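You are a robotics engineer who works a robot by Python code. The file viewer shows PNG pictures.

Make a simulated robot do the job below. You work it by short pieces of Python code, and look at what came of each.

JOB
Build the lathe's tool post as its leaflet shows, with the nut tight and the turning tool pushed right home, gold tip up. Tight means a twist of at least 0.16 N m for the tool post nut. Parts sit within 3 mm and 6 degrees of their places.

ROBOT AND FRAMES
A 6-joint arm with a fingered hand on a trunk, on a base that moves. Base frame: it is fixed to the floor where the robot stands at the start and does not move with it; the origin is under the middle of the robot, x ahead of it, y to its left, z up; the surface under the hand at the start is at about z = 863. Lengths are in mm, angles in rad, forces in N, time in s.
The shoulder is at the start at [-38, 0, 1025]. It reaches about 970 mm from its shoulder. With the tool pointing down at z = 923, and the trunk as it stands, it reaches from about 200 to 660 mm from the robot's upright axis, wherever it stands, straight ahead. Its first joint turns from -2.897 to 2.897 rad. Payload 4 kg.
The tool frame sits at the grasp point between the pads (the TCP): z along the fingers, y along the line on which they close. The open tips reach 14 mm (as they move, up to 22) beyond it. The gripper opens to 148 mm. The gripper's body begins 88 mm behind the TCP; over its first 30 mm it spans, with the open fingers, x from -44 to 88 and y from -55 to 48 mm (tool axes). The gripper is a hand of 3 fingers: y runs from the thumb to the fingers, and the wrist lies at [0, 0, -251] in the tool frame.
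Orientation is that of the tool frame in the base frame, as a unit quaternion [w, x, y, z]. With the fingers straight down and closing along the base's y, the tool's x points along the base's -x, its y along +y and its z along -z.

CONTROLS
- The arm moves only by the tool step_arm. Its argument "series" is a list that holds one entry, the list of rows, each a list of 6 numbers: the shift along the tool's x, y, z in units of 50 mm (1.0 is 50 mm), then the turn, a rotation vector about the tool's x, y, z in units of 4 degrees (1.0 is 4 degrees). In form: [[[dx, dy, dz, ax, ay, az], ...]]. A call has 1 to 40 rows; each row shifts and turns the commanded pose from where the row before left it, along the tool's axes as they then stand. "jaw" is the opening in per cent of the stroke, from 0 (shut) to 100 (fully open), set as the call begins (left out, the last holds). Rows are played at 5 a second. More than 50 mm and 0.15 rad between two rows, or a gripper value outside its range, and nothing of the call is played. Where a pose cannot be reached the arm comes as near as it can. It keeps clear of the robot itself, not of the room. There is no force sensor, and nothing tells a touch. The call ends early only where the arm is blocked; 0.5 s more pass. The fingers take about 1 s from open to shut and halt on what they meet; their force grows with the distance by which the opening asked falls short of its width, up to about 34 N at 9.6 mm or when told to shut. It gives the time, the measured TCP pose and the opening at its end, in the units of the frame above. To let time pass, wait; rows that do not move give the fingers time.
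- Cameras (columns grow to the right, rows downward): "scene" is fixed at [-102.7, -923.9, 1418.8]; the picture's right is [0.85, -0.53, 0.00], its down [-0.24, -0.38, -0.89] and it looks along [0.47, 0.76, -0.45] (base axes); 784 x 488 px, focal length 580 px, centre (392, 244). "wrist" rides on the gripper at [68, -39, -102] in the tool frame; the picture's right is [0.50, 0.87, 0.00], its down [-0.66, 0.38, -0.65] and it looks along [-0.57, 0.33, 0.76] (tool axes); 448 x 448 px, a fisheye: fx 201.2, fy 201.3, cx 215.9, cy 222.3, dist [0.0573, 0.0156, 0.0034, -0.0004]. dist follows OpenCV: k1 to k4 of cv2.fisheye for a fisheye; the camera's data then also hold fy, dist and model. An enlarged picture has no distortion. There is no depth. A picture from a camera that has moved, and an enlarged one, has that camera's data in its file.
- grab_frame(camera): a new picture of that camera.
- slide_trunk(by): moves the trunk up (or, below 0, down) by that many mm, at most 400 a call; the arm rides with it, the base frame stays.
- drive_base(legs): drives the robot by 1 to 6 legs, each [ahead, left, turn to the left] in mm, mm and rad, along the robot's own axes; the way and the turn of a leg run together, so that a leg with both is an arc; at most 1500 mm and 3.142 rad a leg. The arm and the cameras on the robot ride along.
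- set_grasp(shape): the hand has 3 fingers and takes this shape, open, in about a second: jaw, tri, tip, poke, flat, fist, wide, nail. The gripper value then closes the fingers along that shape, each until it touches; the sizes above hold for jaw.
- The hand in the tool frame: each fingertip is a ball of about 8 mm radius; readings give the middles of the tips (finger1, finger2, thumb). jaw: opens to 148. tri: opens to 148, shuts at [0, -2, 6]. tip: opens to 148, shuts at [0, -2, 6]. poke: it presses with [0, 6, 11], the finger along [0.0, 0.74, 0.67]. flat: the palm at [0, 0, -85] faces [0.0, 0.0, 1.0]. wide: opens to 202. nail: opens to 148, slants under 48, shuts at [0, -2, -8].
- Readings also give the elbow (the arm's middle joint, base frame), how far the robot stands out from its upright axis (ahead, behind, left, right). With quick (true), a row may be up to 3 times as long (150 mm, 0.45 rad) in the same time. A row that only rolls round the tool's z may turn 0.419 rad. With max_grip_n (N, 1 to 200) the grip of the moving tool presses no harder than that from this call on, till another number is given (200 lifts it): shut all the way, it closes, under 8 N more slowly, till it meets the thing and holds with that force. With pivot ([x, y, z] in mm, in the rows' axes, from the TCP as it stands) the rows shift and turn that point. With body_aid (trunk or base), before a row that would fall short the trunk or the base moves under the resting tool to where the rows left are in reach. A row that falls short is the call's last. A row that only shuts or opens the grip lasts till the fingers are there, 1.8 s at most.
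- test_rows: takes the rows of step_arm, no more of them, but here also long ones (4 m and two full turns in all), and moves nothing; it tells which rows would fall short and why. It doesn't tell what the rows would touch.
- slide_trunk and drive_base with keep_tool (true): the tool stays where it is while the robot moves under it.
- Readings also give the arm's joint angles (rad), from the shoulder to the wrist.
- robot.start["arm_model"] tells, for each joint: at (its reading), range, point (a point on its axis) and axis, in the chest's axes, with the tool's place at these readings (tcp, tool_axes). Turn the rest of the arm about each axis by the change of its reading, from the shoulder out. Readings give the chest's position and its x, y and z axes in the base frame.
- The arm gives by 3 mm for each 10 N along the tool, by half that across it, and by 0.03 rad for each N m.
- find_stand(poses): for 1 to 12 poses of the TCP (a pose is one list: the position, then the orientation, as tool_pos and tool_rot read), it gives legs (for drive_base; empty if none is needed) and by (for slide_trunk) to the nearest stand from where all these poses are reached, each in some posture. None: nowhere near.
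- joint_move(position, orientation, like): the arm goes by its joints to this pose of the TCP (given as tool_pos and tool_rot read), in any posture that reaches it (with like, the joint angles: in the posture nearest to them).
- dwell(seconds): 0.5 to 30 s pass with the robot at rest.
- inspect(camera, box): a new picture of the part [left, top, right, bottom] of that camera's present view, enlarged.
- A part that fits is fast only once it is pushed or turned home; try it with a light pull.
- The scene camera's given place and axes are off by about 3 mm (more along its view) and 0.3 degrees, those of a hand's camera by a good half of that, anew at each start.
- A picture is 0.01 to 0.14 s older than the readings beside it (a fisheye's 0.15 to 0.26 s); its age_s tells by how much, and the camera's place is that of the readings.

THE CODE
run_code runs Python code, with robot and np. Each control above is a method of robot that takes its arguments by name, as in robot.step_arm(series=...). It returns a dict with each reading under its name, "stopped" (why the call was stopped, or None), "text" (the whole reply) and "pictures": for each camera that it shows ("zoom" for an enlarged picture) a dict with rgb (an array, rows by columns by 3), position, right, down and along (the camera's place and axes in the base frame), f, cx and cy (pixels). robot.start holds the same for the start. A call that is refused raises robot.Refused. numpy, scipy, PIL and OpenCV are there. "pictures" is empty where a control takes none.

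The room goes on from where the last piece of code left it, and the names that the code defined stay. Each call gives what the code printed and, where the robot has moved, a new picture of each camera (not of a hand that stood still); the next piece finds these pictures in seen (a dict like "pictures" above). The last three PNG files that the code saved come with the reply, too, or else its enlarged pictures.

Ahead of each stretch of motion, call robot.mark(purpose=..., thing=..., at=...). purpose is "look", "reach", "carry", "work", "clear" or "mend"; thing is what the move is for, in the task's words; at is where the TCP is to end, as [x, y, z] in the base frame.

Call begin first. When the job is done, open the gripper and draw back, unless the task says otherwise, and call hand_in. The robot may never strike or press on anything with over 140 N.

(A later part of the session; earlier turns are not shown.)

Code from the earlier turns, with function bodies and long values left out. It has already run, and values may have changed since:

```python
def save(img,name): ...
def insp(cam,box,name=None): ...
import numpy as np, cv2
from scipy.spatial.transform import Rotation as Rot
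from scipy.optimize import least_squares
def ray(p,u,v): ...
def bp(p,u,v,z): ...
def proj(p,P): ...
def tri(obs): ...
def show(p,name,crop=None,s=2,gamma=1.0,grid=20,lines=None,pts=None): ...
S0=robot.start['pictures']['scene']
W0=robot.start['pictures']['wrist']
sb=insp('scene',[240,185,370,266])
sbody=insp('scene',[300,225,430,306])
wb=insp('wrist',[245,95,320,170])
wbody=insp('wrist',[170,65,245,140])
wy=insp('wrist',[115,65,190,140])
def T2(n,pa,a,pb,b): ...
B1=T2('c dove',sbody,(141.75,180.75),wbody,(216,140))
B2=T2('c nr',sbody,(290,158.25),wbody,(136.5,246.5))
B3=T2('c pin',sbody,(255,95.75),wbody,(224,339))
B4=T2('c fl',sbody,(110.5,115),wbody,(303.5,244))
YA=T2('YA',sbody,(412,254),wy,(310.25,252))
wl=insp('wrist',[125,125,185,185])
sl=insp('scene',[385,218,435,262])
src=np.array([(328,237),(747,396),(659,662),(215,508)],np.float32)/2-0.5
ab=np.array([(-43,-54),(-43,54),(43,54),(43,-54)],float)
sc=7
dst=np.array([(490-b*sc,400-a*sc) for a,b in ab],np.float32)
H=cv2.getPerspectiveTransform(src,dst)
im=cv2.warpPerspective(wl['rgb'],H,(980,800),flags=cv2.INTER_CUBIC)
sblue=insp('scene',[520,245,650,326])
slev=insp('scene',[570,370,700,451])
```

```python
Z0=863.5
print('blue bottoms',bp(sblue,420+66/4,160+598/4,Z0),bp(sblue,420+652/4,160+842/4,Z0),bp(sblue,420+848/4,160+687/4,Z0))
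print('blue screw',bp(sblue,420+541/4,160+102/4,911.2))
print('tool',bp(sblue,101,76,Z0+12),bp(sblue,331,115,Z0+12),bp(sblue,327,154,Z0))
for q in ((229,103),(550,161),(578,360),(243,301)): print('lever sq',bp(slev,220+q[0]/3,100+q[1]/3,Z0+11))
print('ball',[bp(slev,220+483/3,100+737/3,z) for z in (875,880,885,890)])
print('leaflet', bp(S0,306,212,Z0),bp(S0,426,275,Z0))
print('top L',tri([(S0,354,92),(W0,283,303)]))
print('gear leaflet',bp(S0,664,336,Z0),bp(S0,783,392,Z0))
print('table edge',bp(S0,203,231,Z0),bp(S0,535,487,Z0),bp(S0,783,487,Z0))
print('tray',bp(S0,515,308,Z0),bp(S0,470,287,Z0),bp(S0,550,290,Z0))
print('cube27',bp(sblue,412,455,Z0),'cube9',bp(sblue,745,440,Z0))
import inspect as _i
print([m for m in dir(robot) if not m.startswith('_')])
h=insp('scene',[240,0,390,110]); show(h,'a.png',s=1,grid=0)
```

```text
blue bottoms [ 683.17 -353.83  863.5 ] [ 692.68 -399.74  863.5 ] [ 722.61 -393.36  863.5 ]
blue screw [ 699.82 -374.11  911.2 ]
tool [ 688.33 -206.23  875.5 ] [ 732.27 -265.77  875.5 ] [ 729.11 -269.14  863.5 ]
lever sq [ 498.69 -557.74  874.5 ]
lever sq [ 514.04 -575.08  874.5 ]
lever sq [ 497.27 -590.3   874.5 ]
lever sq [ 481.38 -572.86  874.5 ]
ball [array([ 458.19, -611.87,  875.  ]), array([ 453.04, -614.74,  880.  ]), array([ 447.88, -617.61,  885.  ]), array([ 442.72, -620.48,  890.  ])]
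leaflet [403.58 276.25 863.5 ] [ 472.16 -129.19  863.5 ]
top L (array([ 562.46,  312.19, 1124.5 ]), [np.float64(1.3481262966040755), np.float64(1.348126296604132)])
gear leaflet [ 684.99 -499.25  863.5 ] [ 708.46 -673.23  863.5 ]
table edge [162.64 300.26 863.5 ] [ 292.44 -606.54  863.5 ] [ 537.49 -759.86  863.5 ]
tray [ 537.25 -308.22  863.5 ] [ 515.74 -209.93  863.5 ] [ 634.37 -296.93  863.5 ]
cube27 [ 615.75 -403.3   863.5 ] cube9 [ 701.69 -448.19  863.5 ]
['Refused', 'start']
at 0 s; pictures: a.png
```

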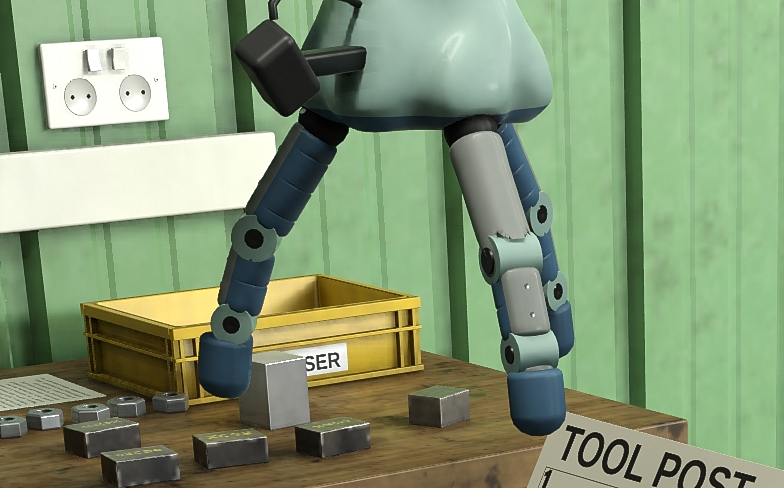

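```python
def Rdown(psi):
    # tool pointing down, tool y axis at base heading 90deg+psi (deg)
    return Rot.from_euler('z',psi,degrees=True)*Rot.from_quat([0,1,0,0])
def q_wxyz(R): q=R.as_quat(); return [float(q[3]),float(q[0]),float(q[1]),float(q[2])]
def R_of(q): return Rot.from_quat([q[1],q[2],q[3],q[0]])
def pose(p,psi): return [float(x) for x in p]+q_wxyz(Rdown(psi))
P={'body':(331,-17,900),'stud':(315,168,920),'studhi':(315,168,1040),'lever':(498,-574,877),'yellow':(381,-113,910),'blue':(700,-374,910),'tool':(710,-236,879),'bluemount':(278,162,942)}
for k,v in P.items():
    print(k,robot.find_stand(poses=[pose(v,0)])['text'])
print('all',robot.find_stand(poses=[pose(v,0) for v in P.values()])['text'])
h1=insp('scene',[258,48,298,98]); h2=insp('scene',[325,55,365,105])
save(np.hstack([h1['rgb'][:,200:584],h2['rgb'][:,200:584]]),'a.png')
h3=insp('wrist',[305,120,385,230]); show(h3,'b.png',s=1.5,grid=0,gamma=0.7)
```

```text
body legs: []
by: 0.0
stud legs: []
by: 0.0
studhi legs: []
by: 0.0
lever legs: [[150.0, -150.0, 0.0]]
by: 0.0
yellow legs: []
by: 0.0
blue legs: [[225.0, -225.0, 0.0]]
by: -100.0
tool legs: [[225.0, -75.0, 0.0]]
by: -100.0
bluemount legs: []
by: 0.0
all legs: [[150.0, -300.0, 0.0]]
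by: 100.0
at 0 s; pictures: scene, wrist, a.png, b.png
```

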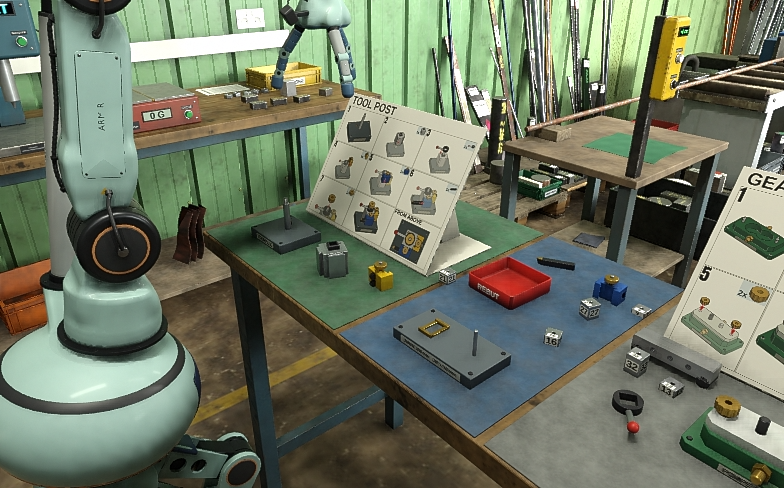

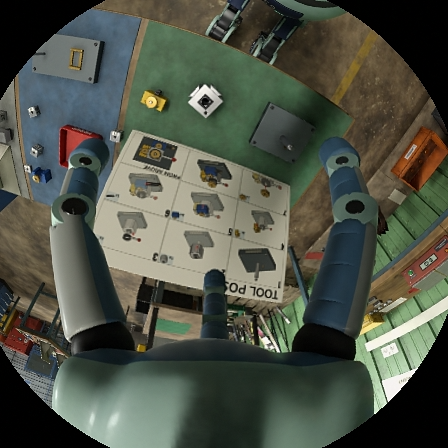

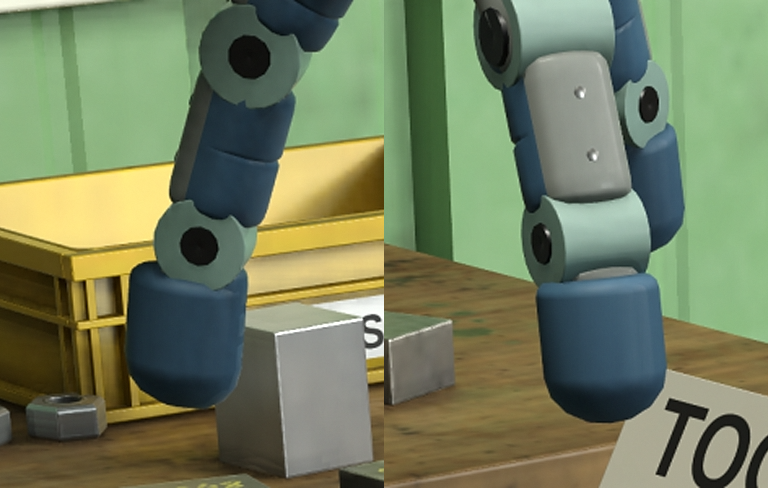

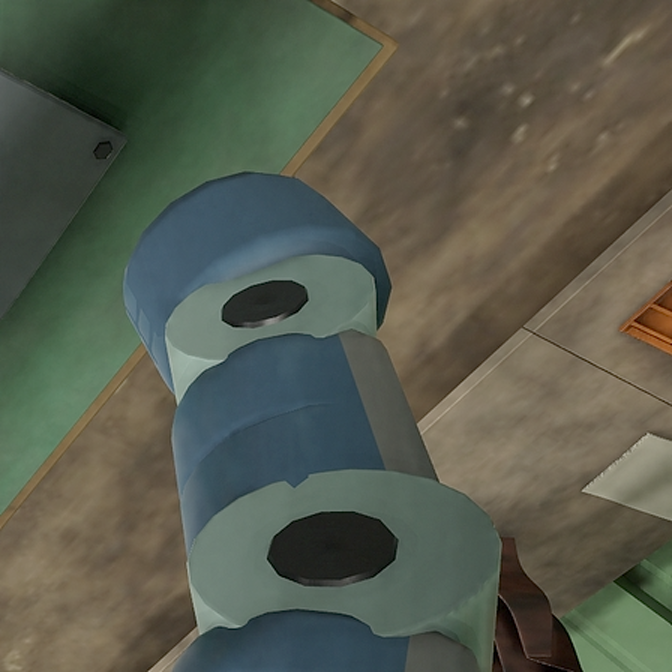

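```python
from scipy.spatial.transform import Slerp
ST={'p':np.array(robot.start['tool_pos'],float),'R':R_of(robot.start['tool_rot']),'last':robot.start}
def psi_of(R):
    y=R.apply([0,1,0]); return (np.degrees(np.arctan2(y[1],y[0]))-90+180)%360-180
def rep(r):
    ST['last']=r
    R=R_of(r['tool_rot']); z=R.apply([0,0,1])
    print('t',r['t'],'pos',r['tool_pos'],'psi %.2f'%psi_of(R),'lean',np.round(np.degrees(z[:2]),2),'w',r['gripper_width'],'stop',r['stopped'],'| cmd',ST['p'],'%.2f'%psi_of(ST['R']))
    print('  tips',r['fingertips'],'J',r['joint angles'])
def rows_for(poses,p0=None,R0=None):
    p=ST['p'].copy() if p0 is None else np.array(p0,float); R=ST['R'] if R0 is None else R0; rows=[]
    for q,Q in poses:
        d=R.inv().apply(np.array(q)-p)/50; a=(R.inv()*Q).as_rotvec()/np.radians(4)
        rows.append([round(float(x),5) for x in list(d)+list(a)]); p=np.array(q,float); R=Q
    return rows
def path(wps,step=30,dang=6.5,blend=30,ease=True,n=None):
    # wps: list of (pos, R); rounded corners, smooth speed; orientation follows the waypoints
    P=[ST['p'].copy()]+[np.array(w[0],float) for w in wps]; Rs=[ST['R']]+[w[1] for w in wps]
    L=[max(np.linalg.norm(P[i+1]-P[i])/step,np.degrees((Rs[i].inv()*Rs[i+1]).magnitude())/dang,1e-3) for i in range(len(wps))]
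    S=np.concatenate([[0],np.cumsum(L)]); sl=Slerp(S,Rot.concatenate(Rs))
    def lin(s): return np.array([np.interp(s,S,[p[k] for p in P]) for k in range(3)])
    def pos(s):
        for i in range(1,len(P)-1):
            b=min(blend/step,L[i-1]*0.5,L[i]*0.5)
            if abs(s-S[i])<b:
                t=(s-S[i]+b)/(2*b); return (1-t)**2*lin(S[i]-b)+2*t*(1-t)*P[i]+t*t*lin(S[i]+b)
        return lin(s)
    T=S[-1]
    if ease and T>2:
        N=n or int(np.ceil(T))+2; v=np.minimum(1,np.minimum(np.arange(1,N+1),np.arange(N,0,-1))/3+0.0); ss=np.cumsum(v)/v.sum()*T
    else:
        N=n or max(1,int(np.ceil(T))); ss=np.arange(1,N+1)/N*T
    ss=np.minimum(ss,T)
    return [(pos(s),sl(s)) for s in ss]
def play(poses,jaw=None,pad=0,**kw):
    rows=rows_for(poses)+[[0.0]*6]*pad
    a=dict(series=[rows]); a.update(kw)
    if jaw is not None: a['jaw']=jaw
    r=robot.step_arm(**a)
    if poses: ST['p']=np.array(poses[-1][0],float); ST['R']=poses[-1][1]
    rep(r); return r
def go(wps,jaw=None,step=30,dang=6.5,blend=30,ease=True,n=None,pad=0,**kw):
    return play(path(wps,step,dang,blend,ease,n),jaw,pad,**kw)
def test(wps,**k):
    print(robot.test_rows(series=[rows_for(path(wps,**k))])['text'])
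wp=[((327.8,-19.9,975),Rdown(-59.5))]
test(wp)
robot.mark(purpose='reach',thing='tool post body',at=[327.8,-19.9,904])
r=go(wp,jaw=60)
print(r['text'])
```

```text
every row is in reach
fingertips at the last pose, as now bent (base frame): [[328.0, 60.0, 969.0], [400.0, -62.0, 969.0], [258.0, -63.0, 969.0]]
t 2.9 pos [329.2, -22.9, 974.3] psi -59.33 lean [-0.31 -0.09] w 88.9 stop None | cmd [327.8 -19.9 975. ] -59.50
  tips [[44.6, 25.3, 5.8], [-45.1, 25.8, 6.3], [-0.5, -53.1, 6.1]] J [0.068, -0.113, 0.0, 2.119, 0.016, 0.953, -0.609]
t: 2.9
tool_pos: [329.2, -22.9, 974.3]
tool_rot: [-0.002, 0.495, 0.869, -0.002]
gripper_width: 88.9
shape: jaw
fingertips: [[44.6, 25.3, 5.8], [-45.1, 25.8, 6.3], [-0.5, -53.1, 6.1]]
joint angles: [0.068, -0.113, 0.0, 2.119, 0.016, 0.953, -0.609]
elbow: [29.1, 0.8, 1394.8]
joints allow a turn about the tool's z of: [3.491, -2.269]
trunk travel left (down, up): [-175.0, 142.0]
robot x, y, heading: [-0.7, 0.6, -0.005]
stands out: [403.0, 313.0, 360.0, 260.0]
chest position: [-68.2, -0.5, 1030.4]
chest axes: [[0.9823, 0.0, -0.1874], [0.0, 1.0, 0.0], [0.1874, 0.0, 0.9823]]
at 3 s; pictures: scene, wrist
```

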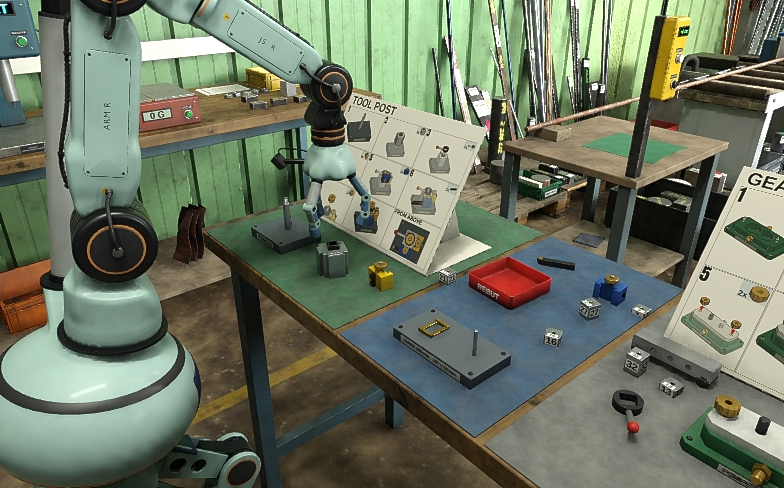

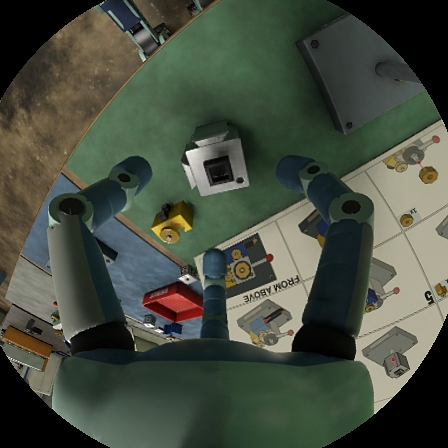

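```python
def cam_in_tool(p,r):
    R=R_of(r['tool_rot']); return R.inv().apply(np.array(p['position'])-np.array(r['tool_pos'])),R.inv().apply(np.array([p['right'],p['down'],p['along']]))
print(cam_in_tool(W0,robot.start)); print(cam_in_tool(seen['wrist'],r))
g=robot.grab_frame(camera='wrist'); print(g.keys(), g['text']); print(g['pictures']['wrist']['position'],seen['wrist']['position'])
W1=g['pictures']['wrist']
w1body=insp('wrist',[170,115,260,205]); w1base=insp('wrist',[290,10,430,150])
print(w1body['position'],w1body['f'],w1base['f'])
show(w1body,'a.png',s=2,gamma=0.8); show(w1base,'b.png',s=2,gamma=0.7)
s1=insp('scene',[265,140,395,250]); show(s1,'c.png',s=1.5,grid=0)
```

```text
(array([  66.5,  -39.7, -103.6]), array([[ 0.5 ,  0.87,  0.  ],
       [-0.65,  0.38, -0.65],
       [-0.57,  0.33,  0.76]]))
(array([  70.  ,  -38.55, -102.99]), array([[ 0.5 ,  0.87, -0.  ],
       [-0.66,  0.37, -0.65],
       [-0.57,  0.33,  0.76]]))
dict_keys(['stopped', 'text', 'taken', 'pictures']) taken
[ 260.9   17.8 1077.6] [ 260.9   17.8 1077.6]
[ 260.9   17.8 1077.6] 894.3 254.9
at 3 s; pictures: a.png, b.png, c.png
```

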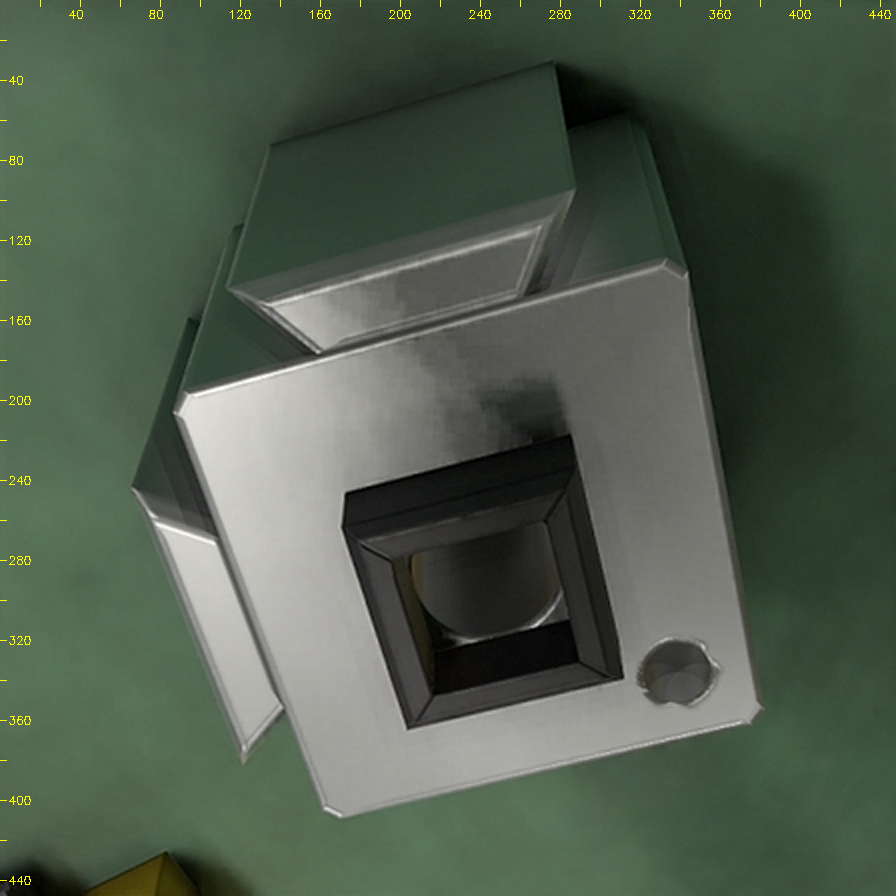

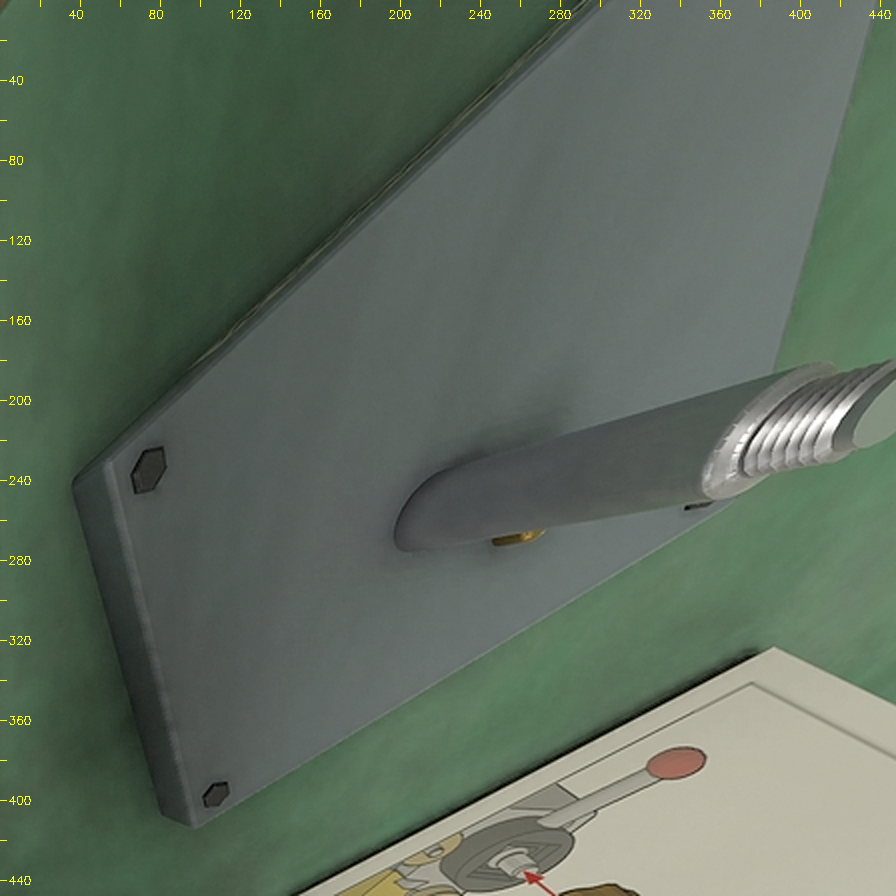

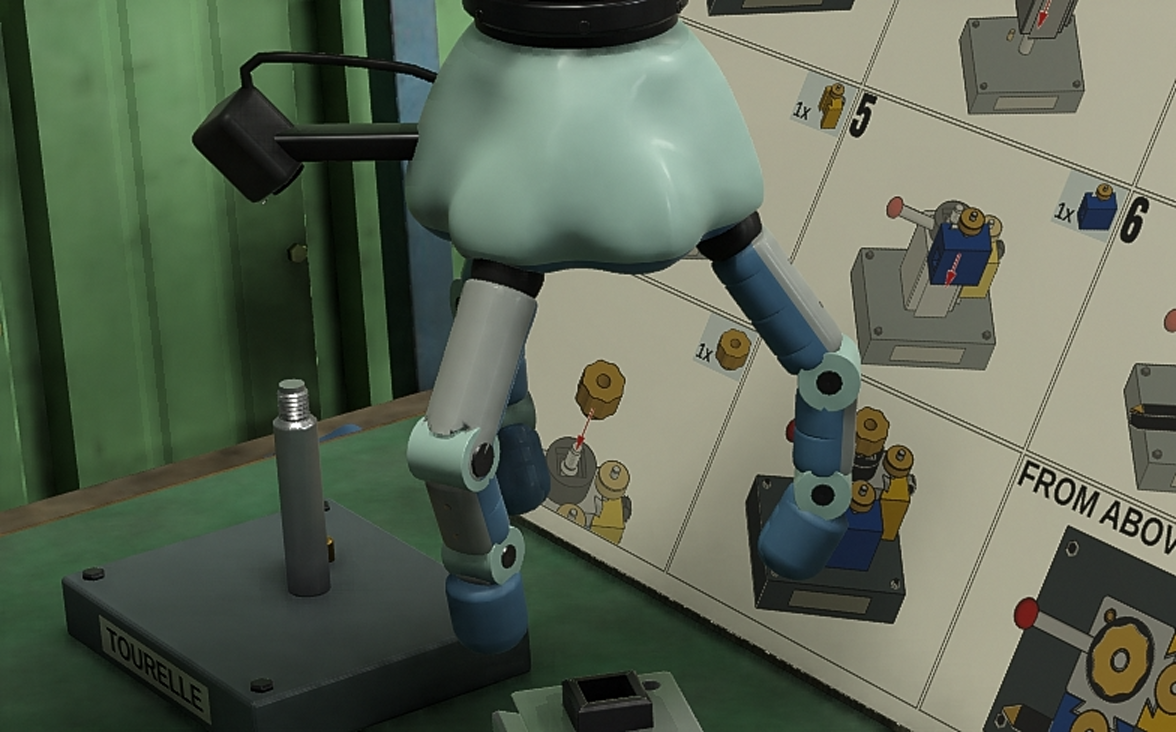

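```python
DIM0=dict(bh=49.5,bw=23.75,dd=30.25,dw=15,dz=46.5,sw=11,sz=56.5,pn=16, pa=43,pb=54,so=6.5,st=71,ph=22.3,
          yl=23.5,yo=13,yi=13,yh=30,ys=47.7,ysl=11.7,ysd=16.5,ysb=6.2, uo=18,ui=13)
def feat(kind,n,D):
    if kind=='body':   # origin: bottom centre
        bh,bw,dd,dw,dz,sw,sz,pn=[D[k] for k in 'bh bw dd dw dz sw sz pn'.split()]
        s={'+':1,'-':-1}
        if n=='pin': return (pn,pn,bh)
        if n[:2]=='c_': return (s[n[2]]*bw,s[n[3]]*bw,bh)
        if n[:2]=='bb': return (s[n[2]]*sw,s[n[3]]*sw,bh)
        if n[:2]=='bs': return (s[n[2]]*sw,s[n[3]]*sw,sz)
        if n[:2]=='da': return (-dd,s[n[3]]*dw,dz if n[2]=='t' else 0)
        if n[:2]=='db': return (s[n[3]]*dw,-dd,dz if n[2]=='t' else 0)
    if kind=='plate':  # origin: stud axis at bolt-top height
        s={'+':1,'-':-1}
        if n=='stud': return (0,0,D['st'])
        if n[0]=='b': return (s[n[1]]*D['pa']-D['so'],s[n[2]]*D['pb'],0)
    if kind in('yellow','blue'): # origin: screw axis at the bottom; +x toward the slot
        s={'+':1,'-':-1}; o,i=(D['yo'],D['yi']) if kind=='yellow' else (D['uo'],D['ui'])
        if n=='screw': return (0,0,D['ys'])
        z=D['yh'] if n[1]=='t' else 0
        if n[0]=='o': return (-o,s[n[2]]*D['yl'],z)
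        if n[0]=='i': return (i,s[n[2]]*D['yl'],z)
        if n[0]=='l': return (i,s[n[2]]*D['ysl'],z)
        if n[0]=='s': return (D['ysb'],s[n[2]]*D['ysd'],z)
    raise KeyError((kind,n))
OBS=[]; OBJ={}
def add(p,stop,obj,pts,crop=(0,0),s=1,sig=0.7):
    c={k:v for k,v in p.items() if k!='rgb'}
    for n,(u,v) in pts.items(): OBS.append((c,stop,obj,n,crop[0]+u/s,crop[1]+v/s,sig))
def corr(c,e):
    A=np.array([c['right'],c['down'],c['along']],float).T
    U,_,Vt=np.linalg.svd(A); A=U@Vt
    d=dict(c); d['position']=np.array(c['position'])+A@e[:3]; A=A@Rot.from_rotvec(e[3:]).as_matrix()
    d['right'],d['down'],d['along']=A.T; return d
def objR(x): return Rot.from_euler('z',x[3],degrees=True) if len(x)==4 else Rot.from_rotvec(np.radians([x[4],x[5],0]))*Rot.from_euler('z',x[3],degrees=True)
SOL={}
def solve(sp=0.5,sr=0.1,verbose=True,extra=None):
    stops=sorted({o[1] for o in OBS if o[1]!='S'}); dk=list(DIM0); ok=list(OBJ)
    x0=[np.zeros(12+6*len(stops)),np.array([DIM0[k] for k in dk])]+[np.array(OBJ[k][1],float) for k in ok]
    ix=np.cumsum([0]+[len(a) for a in x0]); x0=np.concatenate(x0)
    groups={}
    for o in OBS: groups.setdefault((id(o[0]),o[2]),[]).append(o)
    def unpack(x):
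        e=x[:ix[1]].reshape(-1,6).copy(); e[:,3:]=np.radians(e[:,3:])
        return e,dict(zip(dk,x[ix[1]:ix[2]])),{k:x[ix[2+i]:ix[3+i]] for i,k in enumerate(ok)}
    def res(x,det=False):
        e,D,O=unpack(x); out=[]; dd=[]
        for g in groups.values():
            c,stop,obj=g[0][:3]
            cc=corr(c,e[0]) if stop=='S' else corr(c,e[1]+e[2+stops.index(stop)])
            X=objR(O[obj]).apply([feat(OBJ[obj][0],o[3],D) for o in g])+O[obj][:3]
            d=proj(cc,X)-np.array([o[4:6] for o in g]); out.append((d/np.array([[o[6]] for o in g])).ravel())
            if det: dd+=[(stop,obj,o[3],np.round(a,1)) for o,a in zip(g,d) if np.linalg.norm(a)>2.0*o[6]]
        if det: return dd
        E=x[:ix[1]].reshape(-1,6)
        out+=[E[0]/[3,3,5,.3,.3,.3],E[1]/[1.7,1.7,2.5,.17,.17,.17],(E[2:]/[sp,sp,sp,sr,sr,sr]).ravel(),(x[ix[1]:ix[2]]-x0[ix[1]:ix[2]])/2]
        if extra: out.append(np.array(extra(O,D),float))
        return np.concatenate(out)
    s=least_squares(res,x0,loss='soft_l1',f_scale=2.0); e,D,O=unpack(s.x)
    SOL.update(e=e,D=D,O=O,stops=stops)
    for k in ok: OBJ[k]=(OBJ[k][0],O[k].copy())
    if verbose:
        E=s.x[:ix[1]].reshape(-1,6); print('cost',round(s.cost,1),'n',len(OBS)); print('scene',E[0],'mount',E[1])
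        for i,k in enumerate(stops):
            if verbose==True or i>=len(stops)-3: print(' ',k,E[2+i])
        print({k:round(float(v),2) for k,v in D.items()})
        for k in ok: print(k,O[k])
        print('outliers',res(s.x,True))
def CC(p,stop=None):
    e=SOL['e']
    if stop=='S': return corr(p,e[0])
    return corr(p,e[1]+(e[2+SOL['stops'].index(stop)] if stop in SOL['stops'] else 0))
OBJ['plate']=('plate',[314.5,167.7,886,8.25]); OBJ['body0']=('body',[331.6,-17.7,863.5,-14.5]); OBJ['yel0']=('yellow',[381.2,-113.3,863.5,0])
add(sb,'S','plate',{'b-+':(109,396),'b--':(414,596),'b+-':(835,459),'stud':(469,52)},(40,50),2)
add(wb,'W00','plate',{'b--':(317,234),'b-+':(727,443),'b+-':(115,627),'b++':(489,789),'stud':(489,673)},s=2)
add(w1base,'W01','plate',{'b--':(150,469),'b+-':(217,794)},s=2)
add(w1body,'W01','body0',{'dab-':(271,143),'dab+':(555,61),'dat-':(227,290),'dat+':(575,190),'dbt-':(132,488),'dbt+':(243,764),'dbb-':(190,319),'bb--':(345,493),'bb-+':(571,434),'bs--':(342,527),'bs++':(623,679),'bs+-':(408,729),'pin':(678,672)},s=2,sig=1)
add(sbody,'S','body0',{'dbb-':(393,983),'dbb+':(783,920),'dbt-':(367,450),'dbt+':(762,390),'dab-':(171,918),'dat-':(135,392),'dat+':(59,220),'bb--':(372,303),'bb+-':(641,264),'bs--':(369,213),'bs+-':(639,178),'bs-+':(309,107),'pin':(634,110)},(80,80),4)
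add(wbody,'W00','body0',{'bs--':(436,396),'bs-+':(517,492),'bs++':(441,587),'bs+-':(359,497),'pin':(444,619),'dbt+':(270,428),'dat+':(606,422),'dbb-':(390,268),'dab-':(493,267)},s=2)
add(sbody,'S','yel0',{'ot+':(88,256),'ot-':(399,512),'it-':(684,423),'lt-':(604,357),'st-':(561,409),'ob-':(402,848),'ib-':(685,755),'screw':(382,135)},(390,190),4)
add(wy,'W00','yel0',{'ot-':(439,357),'ot+':(841,608),'it-':(378,596),'it+':(768,831),'lt+':(675,773),'st+':(731,738),'st-':(453,568),'screw':(568,624),'ob-':(518,338),'ob+':(891,579)},(100,100),4)
def extra(O,D): return [(O['body0'][2]-O['yel0'][2])/0.1]
solve(extra=extra)
```

```text
cost 23.7 n 64
scene [-0.06 -0.52 -1.62  0.04  0.03 -0.03] mount [ 0.74 -0.26  0.17  0.06  0.05  0.02]
  W00 [ 0.01 -0.1   0.03  0.08  0.02  0.12]
  W01 [ 0.05  0.08 -0.03 -0.05 -0.01 -0.1 ]
{'bh': 50.06, 'bw': 23.75, 'dd': 30.93, 'dw': 15.87, 'dz': 47.75, 'sw': 10.96, 'sz': 57.56, 'pn': 16.06, 'pa': 42.97, 'pb': 53.83, 'so': 6.64, 'st': 70.8, 'ph': 22.3, 'yl': 23.47, 'yo': 12.82, 'yi': 12.81, 'yh': 29.64, 'ys': 47.48, 'ysl': 11.65, 'ysd': 16.64, 'ysb': 5.85, 'uo': 18.0, 'ui': 13.0}
plate [313.67 167.36 887.78   8.2 ]
body0 [330.6  -17.46 864.4  -14.34]
yel0 [ 380.33 -112.76  864.4    -0.16]
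outliers [('S', 'body0', 'bs-+', array([ 0.1, -1.5])), ('S', 'body0', 'pin', array([-1.6,  0.6])), ('W00', 'body0', 'bs--', array([-1.2,  1.6]))]
at 3 s; pictures: none, as the robot has not moved
```

```python
th=np.radians(40.85); rad=np.array([np.cos(np.radians(-30)),np.sin(np.radians(-30)),0])
AT=np.array([[0.5,0.8660254,0],-rad*np.cos(th)+np.array([0,0,-np.sin(th)]),-rad*np.sin(th)+np.array([0,0,np.cos(th)])]).T
CT=np.array([67.9,-39.2,-102.0])
def tool_from_cam(p):
    A=np.array([p['right'],p['down'],p['along']],float).T; R=Rot.from_matrix(A@AT.T)
    return np.array(p['position'])-R.apply(CT),R
def tp(p=None,quiet=False):
    p=p or robot.grab_frame(camera='wrist')['pictures']['wrist']
    t,R=tool_from_cam(p)
    if not quiet: print('cam-derived TCP',t,'psi %.2f'%psi_of(R),'lean',np.degrees(R.apply([0,0,1])[:2]),'| minus cmd',t-ST['p'])
    return t,R
tp(W0); tp(W1)
def circ(c,r,n=32,R=None):
    a=np.linspace(0,2*np.pi,n+1); P=np.stack([r*np.cos(a),r*np.sin(a),0*a],1)
    return (R.apply(P) if R is not None else P)+np.array(c)
def ball(p,c,r):
    d=np.array(c)-np.array(p['position']); d/=np.linalg.norm(d)
    R=Rot.align_vectors([d],[[0,0,1]])[0]; return circ(c,r,R=R)
t,R=tp(W1,True)
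tips=[t+R.apply(x) for x in [(45,26,6),(-45,26,6),(0,-52.3,6)]]
cs=CC(s1,'S'); show(cs,'a.png',crop=[270,230,600,470],s=3,lines=[ball(cs,c,8) for c in tips])
wz=insp('wrist',[100,110,340,350]); cw=CC(wz,'W01'); show(cw,'b.png',s=2,lines=[ball(cw,c,8) for c in tips])
```

```text
cam-derived TCP [ 345.7    12.31 1222.09] psi -0.03 lean [ 0.04 -0.09] | minus cmd [ 17.9   32.21 247.09]
cam-derived TCP [328.79 -20.68 975.32] psi -59.48 lean [-0.21  0.06] | minus cmd [ 0.99 -0.78  0.32]
at 3 s; pictures: a.png, b.png
```

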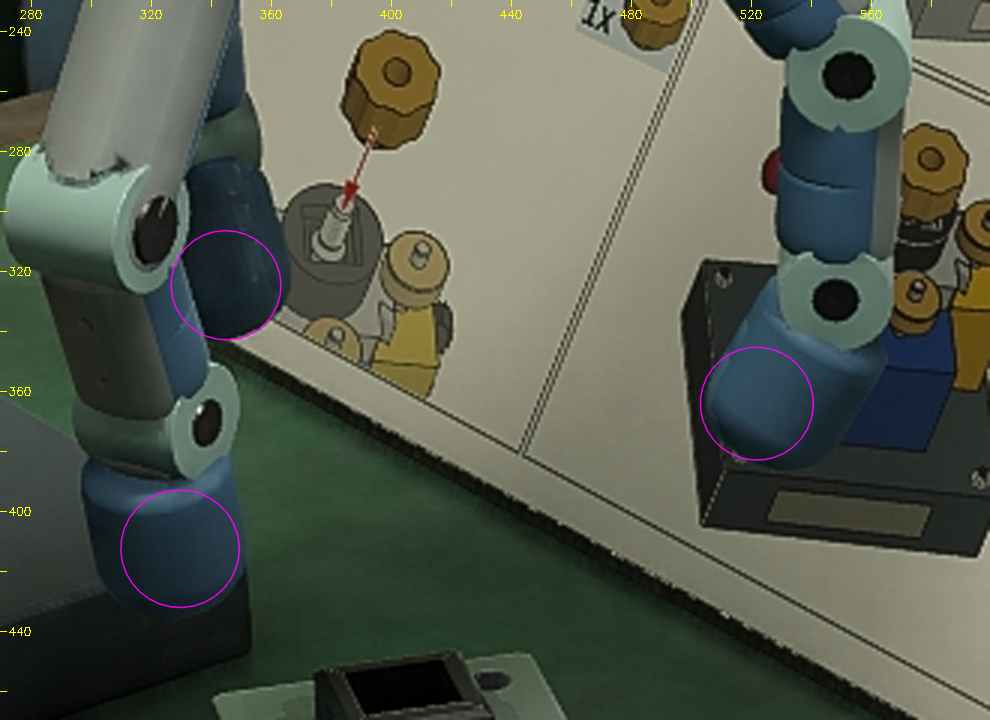

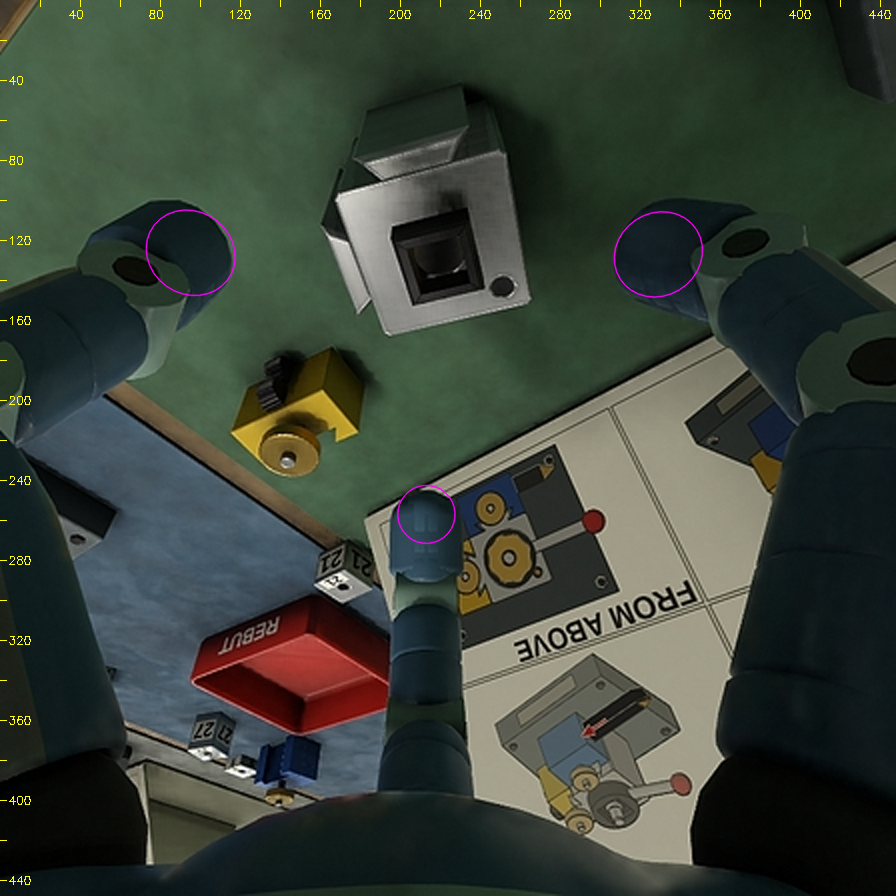

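```python
def sync():
    t,R=tp(); ST['p']=t.copy(); return t,R
sync()
go([((327.2,-19.5,904.4),Rdown(-59.34))],step=22)
tp()
r=play([],jaw=0,pad=1)
tp()
w2=insp('wrist',[140,100,300,260]); show(w2,'a.png',s=2,gamma=0.8)
s2=insp('scene',[270,205,400,286]); show(s2,'b.png',s=1.3,grid=0)
```

```text
cam-derived TCP [328.79 -20.68 975.32] psi -59.48 lean [-0.21  0.06] | minus cmd [ 0.99 -0.78  0.32]
t 4.4 pos [327.9, -20.0, 904.2] psi -59.33 lean [-0.2   0.11] w 88.9 stop None | cmd [327.2 -19.5 904.4] -59.34
  tips [[44.6, 25.3, 5.8], [-45.1, 25.8, 6.3], [-0.5, -53.1, 6.1]] J [0.061, -0.003, 0.0, 2.222, 0.017, 0.74, -0.607]
cam-derived TCP [325.28 -20.3  904.95] psi -59.44 lean [-0.33  0.08] | minus cmd [-1.92 -0.8   0.55]
t 6.9 pos [326.1, -20.1, 903.8] psi -59.33 lean [-0.16 -0.04] w 51.5 stop None | cmd [327.2 -19.5 904.4] -59.34
  tips [[26.2, 16.5, 5.4], [-28.0, 17.5, 4.8], [0.2, -33.0, 4.8]] J [0.061, -0.002, 0.0, 2.224, 0.017, 0.737, -0.609]
cam-derived TCP [326.77 -20.9  904.54] psi -59.35 lean [-0.21  0.01] | minus cmd [-0.43 -1.4   0.14]
at 7 s; pictures: scene, wrist, a.png, b.png
```

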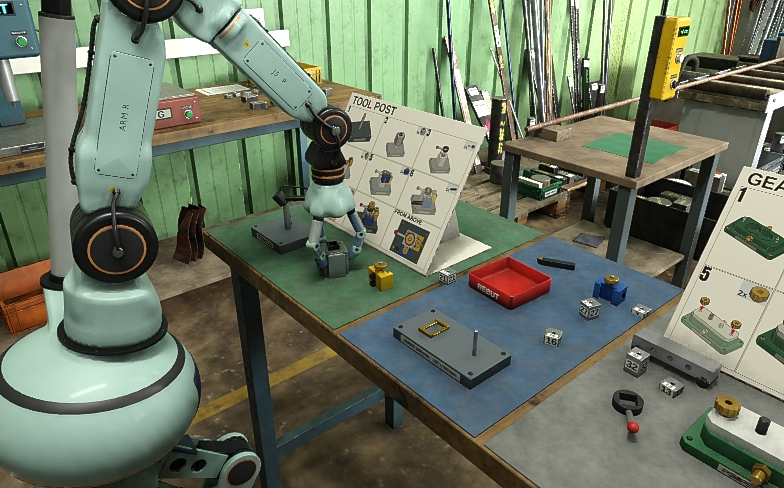

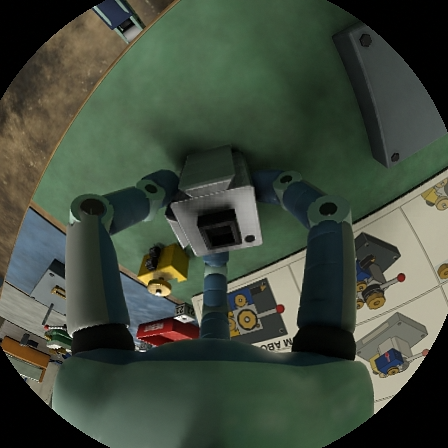

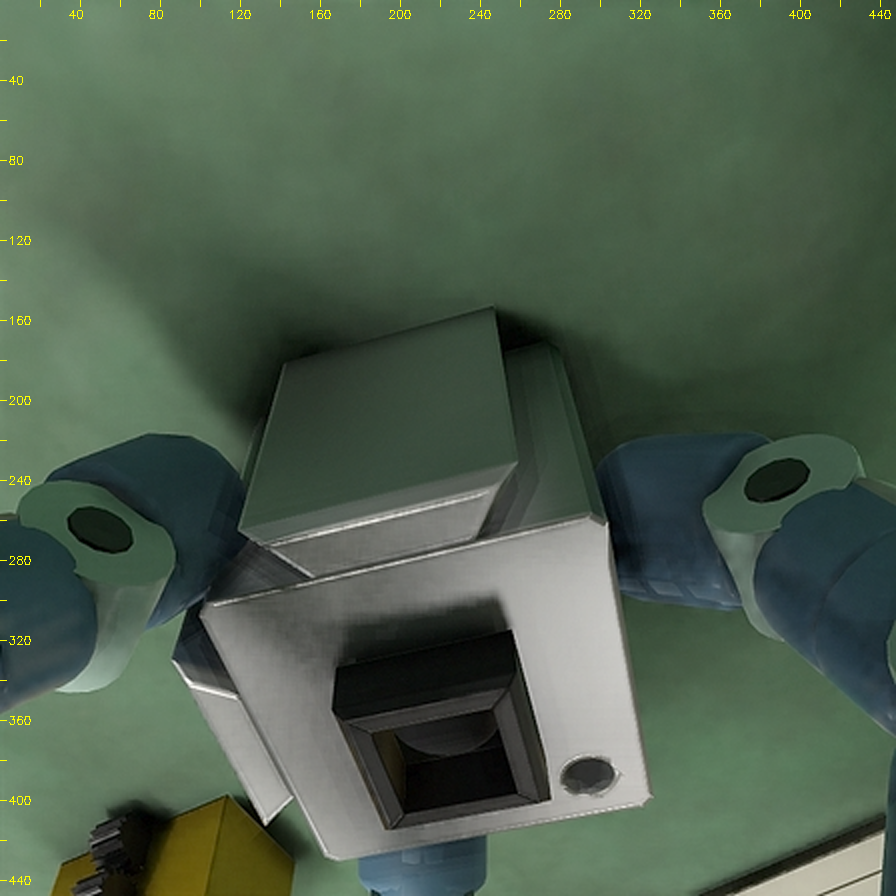

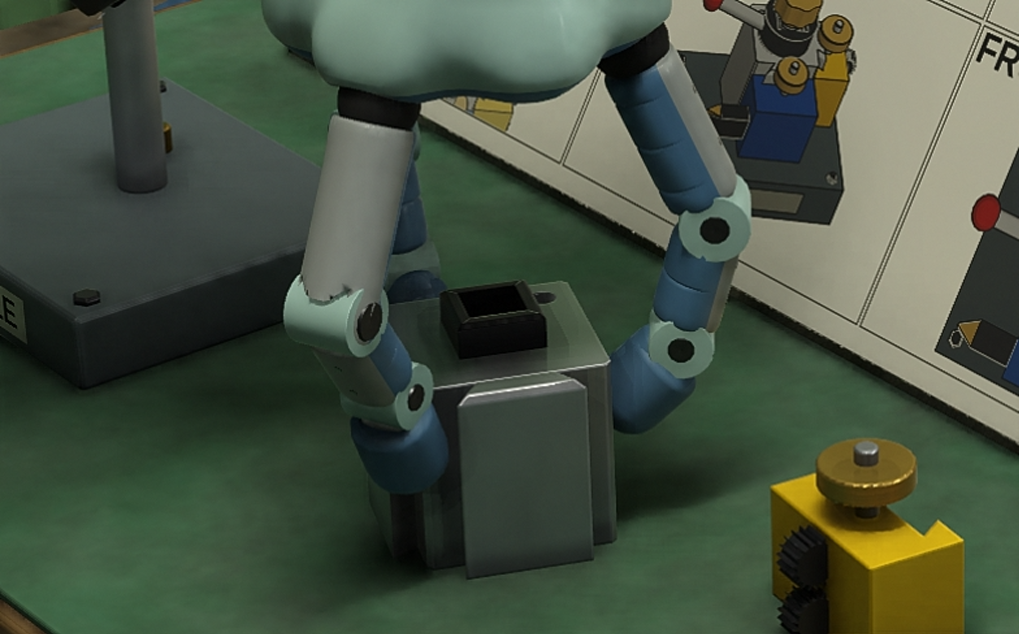

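```python
robot.mark(purpose='carry',thing='tool post body onto the stud',at=[311.3,164.2,925])
r=go([((327.2,-19.5,965),Rdown(-59.34)),((318,80,1020),Rdown(-44)),((311.3,164.2,1014),Rdown(-36.8))],step=26,blend=40,pad=1)
t,R=tp()
w3=insp('wrist',[150,120,280,270]); show(w3,'a.png',s=2,gamma=0.8)
w3b=insp('wrist',[130,50,300,220]); show(w3b,'b.png',s=2,gamma=0.7)
s3=insp('scene',[225,150,355,250]); show(s3,'c.png',s=1.5,gamma=0.8)
```

```text
t 10.7 pos [312.0, 164.1, 1015.0] psi -36.47 lean [ 0.18 -0.18] w 7.6 stop None | cmd [ 311.3  164.2 1014. ] -36.80
  tips [[5.7, 2.1, 7.1], [-6.6, 3.0, 6.9], [-0.1, -19.2, 6.0]] J [-0.503, -0.098, 0.0, 1.995, -0.106, 1.08, -0.387]
cam-derived TCP [ 312.95  163.89 1014.38] psi -36.62 lean [ 0.04 -0.15] | minus cmd [ 1.65 -0.31  0.38]
at 11 s; pictures: scene, wrist, a.png, b.png, c.png
```

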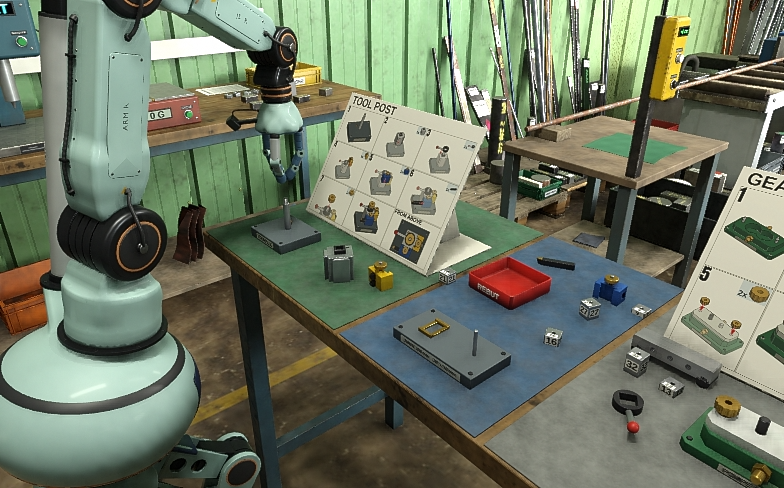

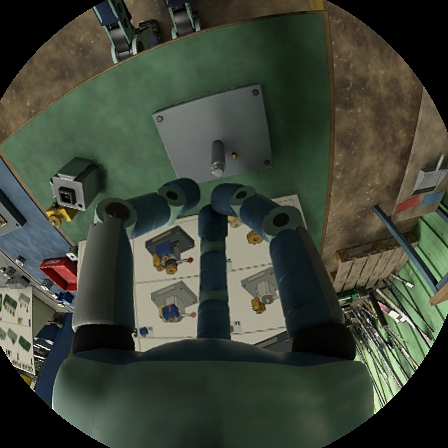

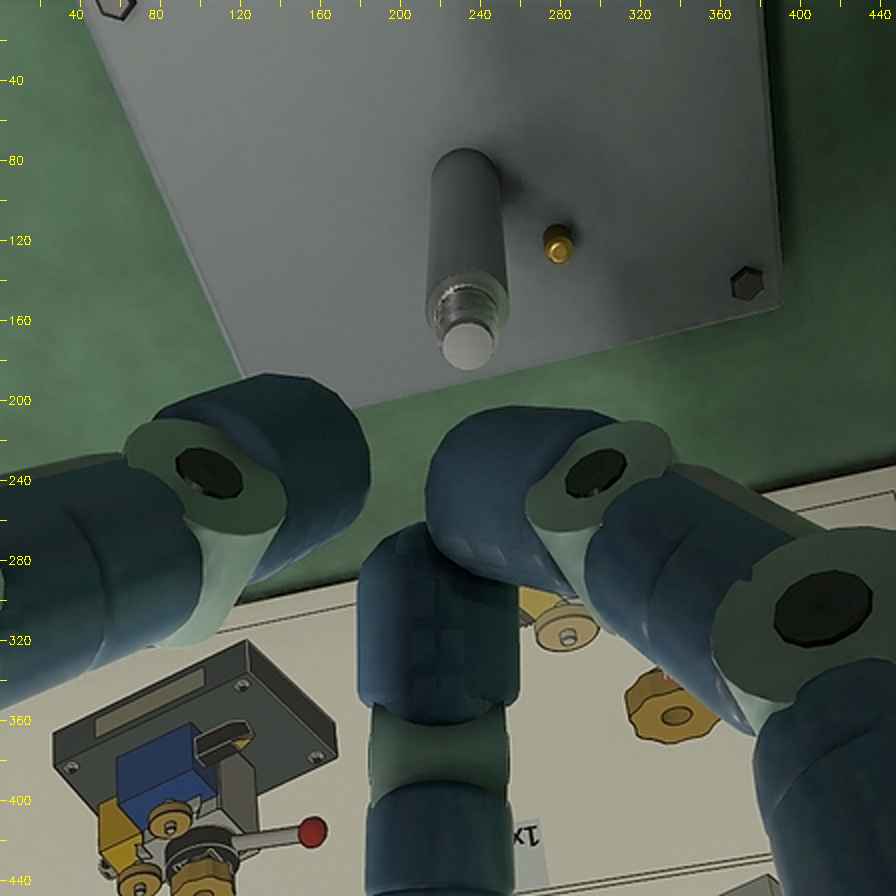

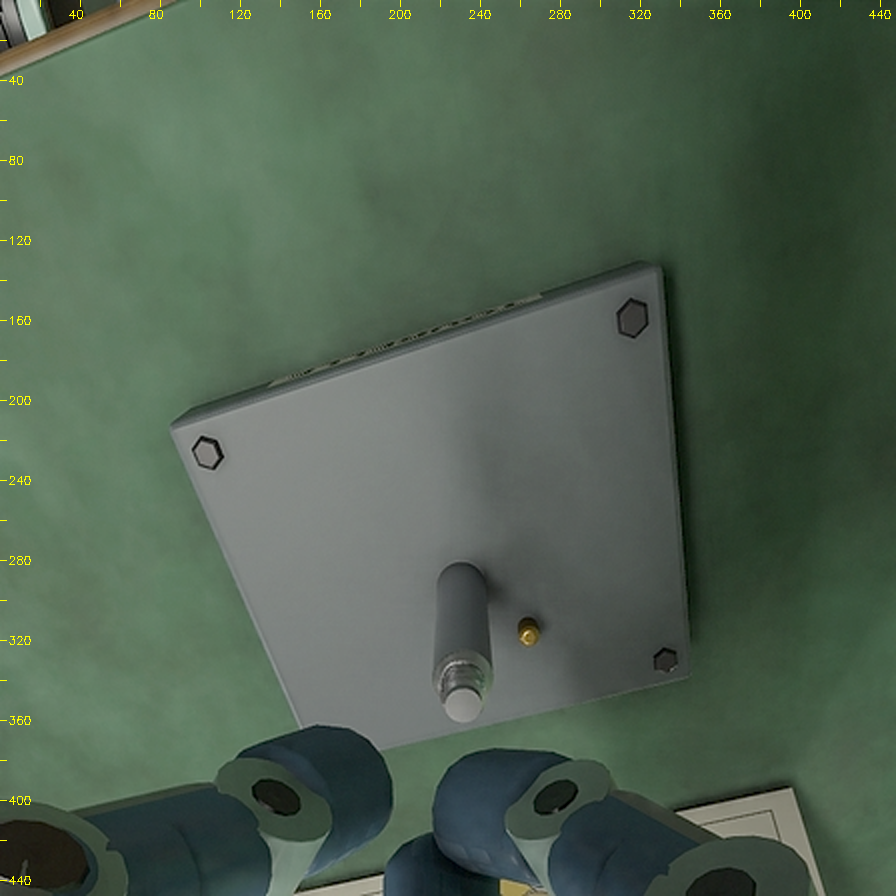

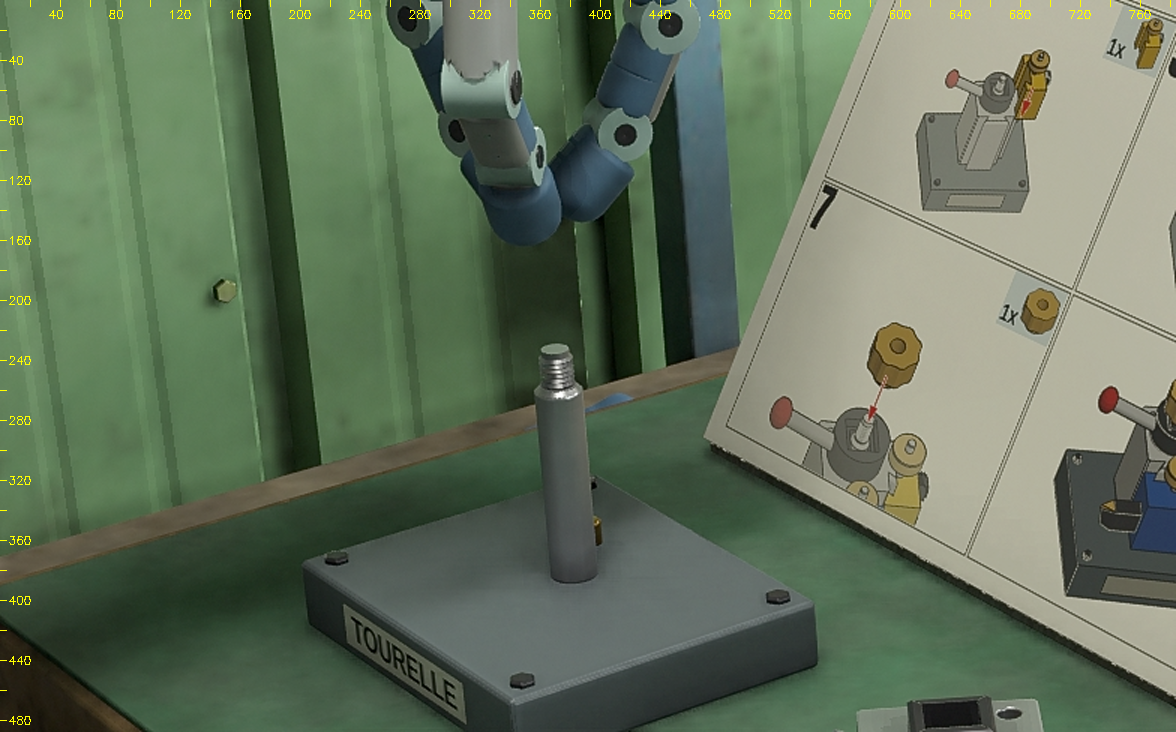

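```python
s4=insp('scene',[300,225,430,306]); show(s4,'a.png',crop=[100,80,400,380],s=3,gamma=0.8)
w3c=insp('wrist',[40,145,115,230]); show(w3c,'b.png',s=2,gamma=0.8)
add(w3b,'W03','plate',{'b--':(207,452),'b-+':(632,317),'b++':(665,660),'stud':(463,705)},s=2)
def fitobj(kind,views,x0,tilt=True,D=None):
    D=D or SOL['D']
    def res(x):
        out=[]
        for c,pts,crop,s in views:
            X=objR(x).apply([feat(kind,n,D) for n in pts])+x[:3]
            out.append((proj(c,X)-(np.array(list(pts.values()))/s+np.array(crop))).ravel())
        return np.concatenate(out)
    s=least_squares(res,list(x0)+([0,0] if tilt else []),loss='soft_l1'); print('fit',s.x,'rms %.2f'%np.sqrt(np.mean(res(s.x)**2))); return s.x
x=fitobj('body',[(CC(w2),{'dab-':(285,364),'dab+':(494,307),'dat-':(239,527),'dat+':(518,463),'dbt-':(173,659),'dbt+':(268,826),'bb--':(337,668),'bb-+':(513,630),'bs--':(333,711),'bs++':(551,800),'bs+-':(386,829),'pin':(588,775)},(0,0),2)],OBJ['body0'][1])
show(s2,'c.png',crop=[230,130,620,470],s=2.5,gamma=0.7,grid=0)
```

```text
fit [331.87 -19.45 864.57 -14.16  -0.01   0.13] rms 0.62
at 11 s; pictures: a.png, b.png, c.png
```

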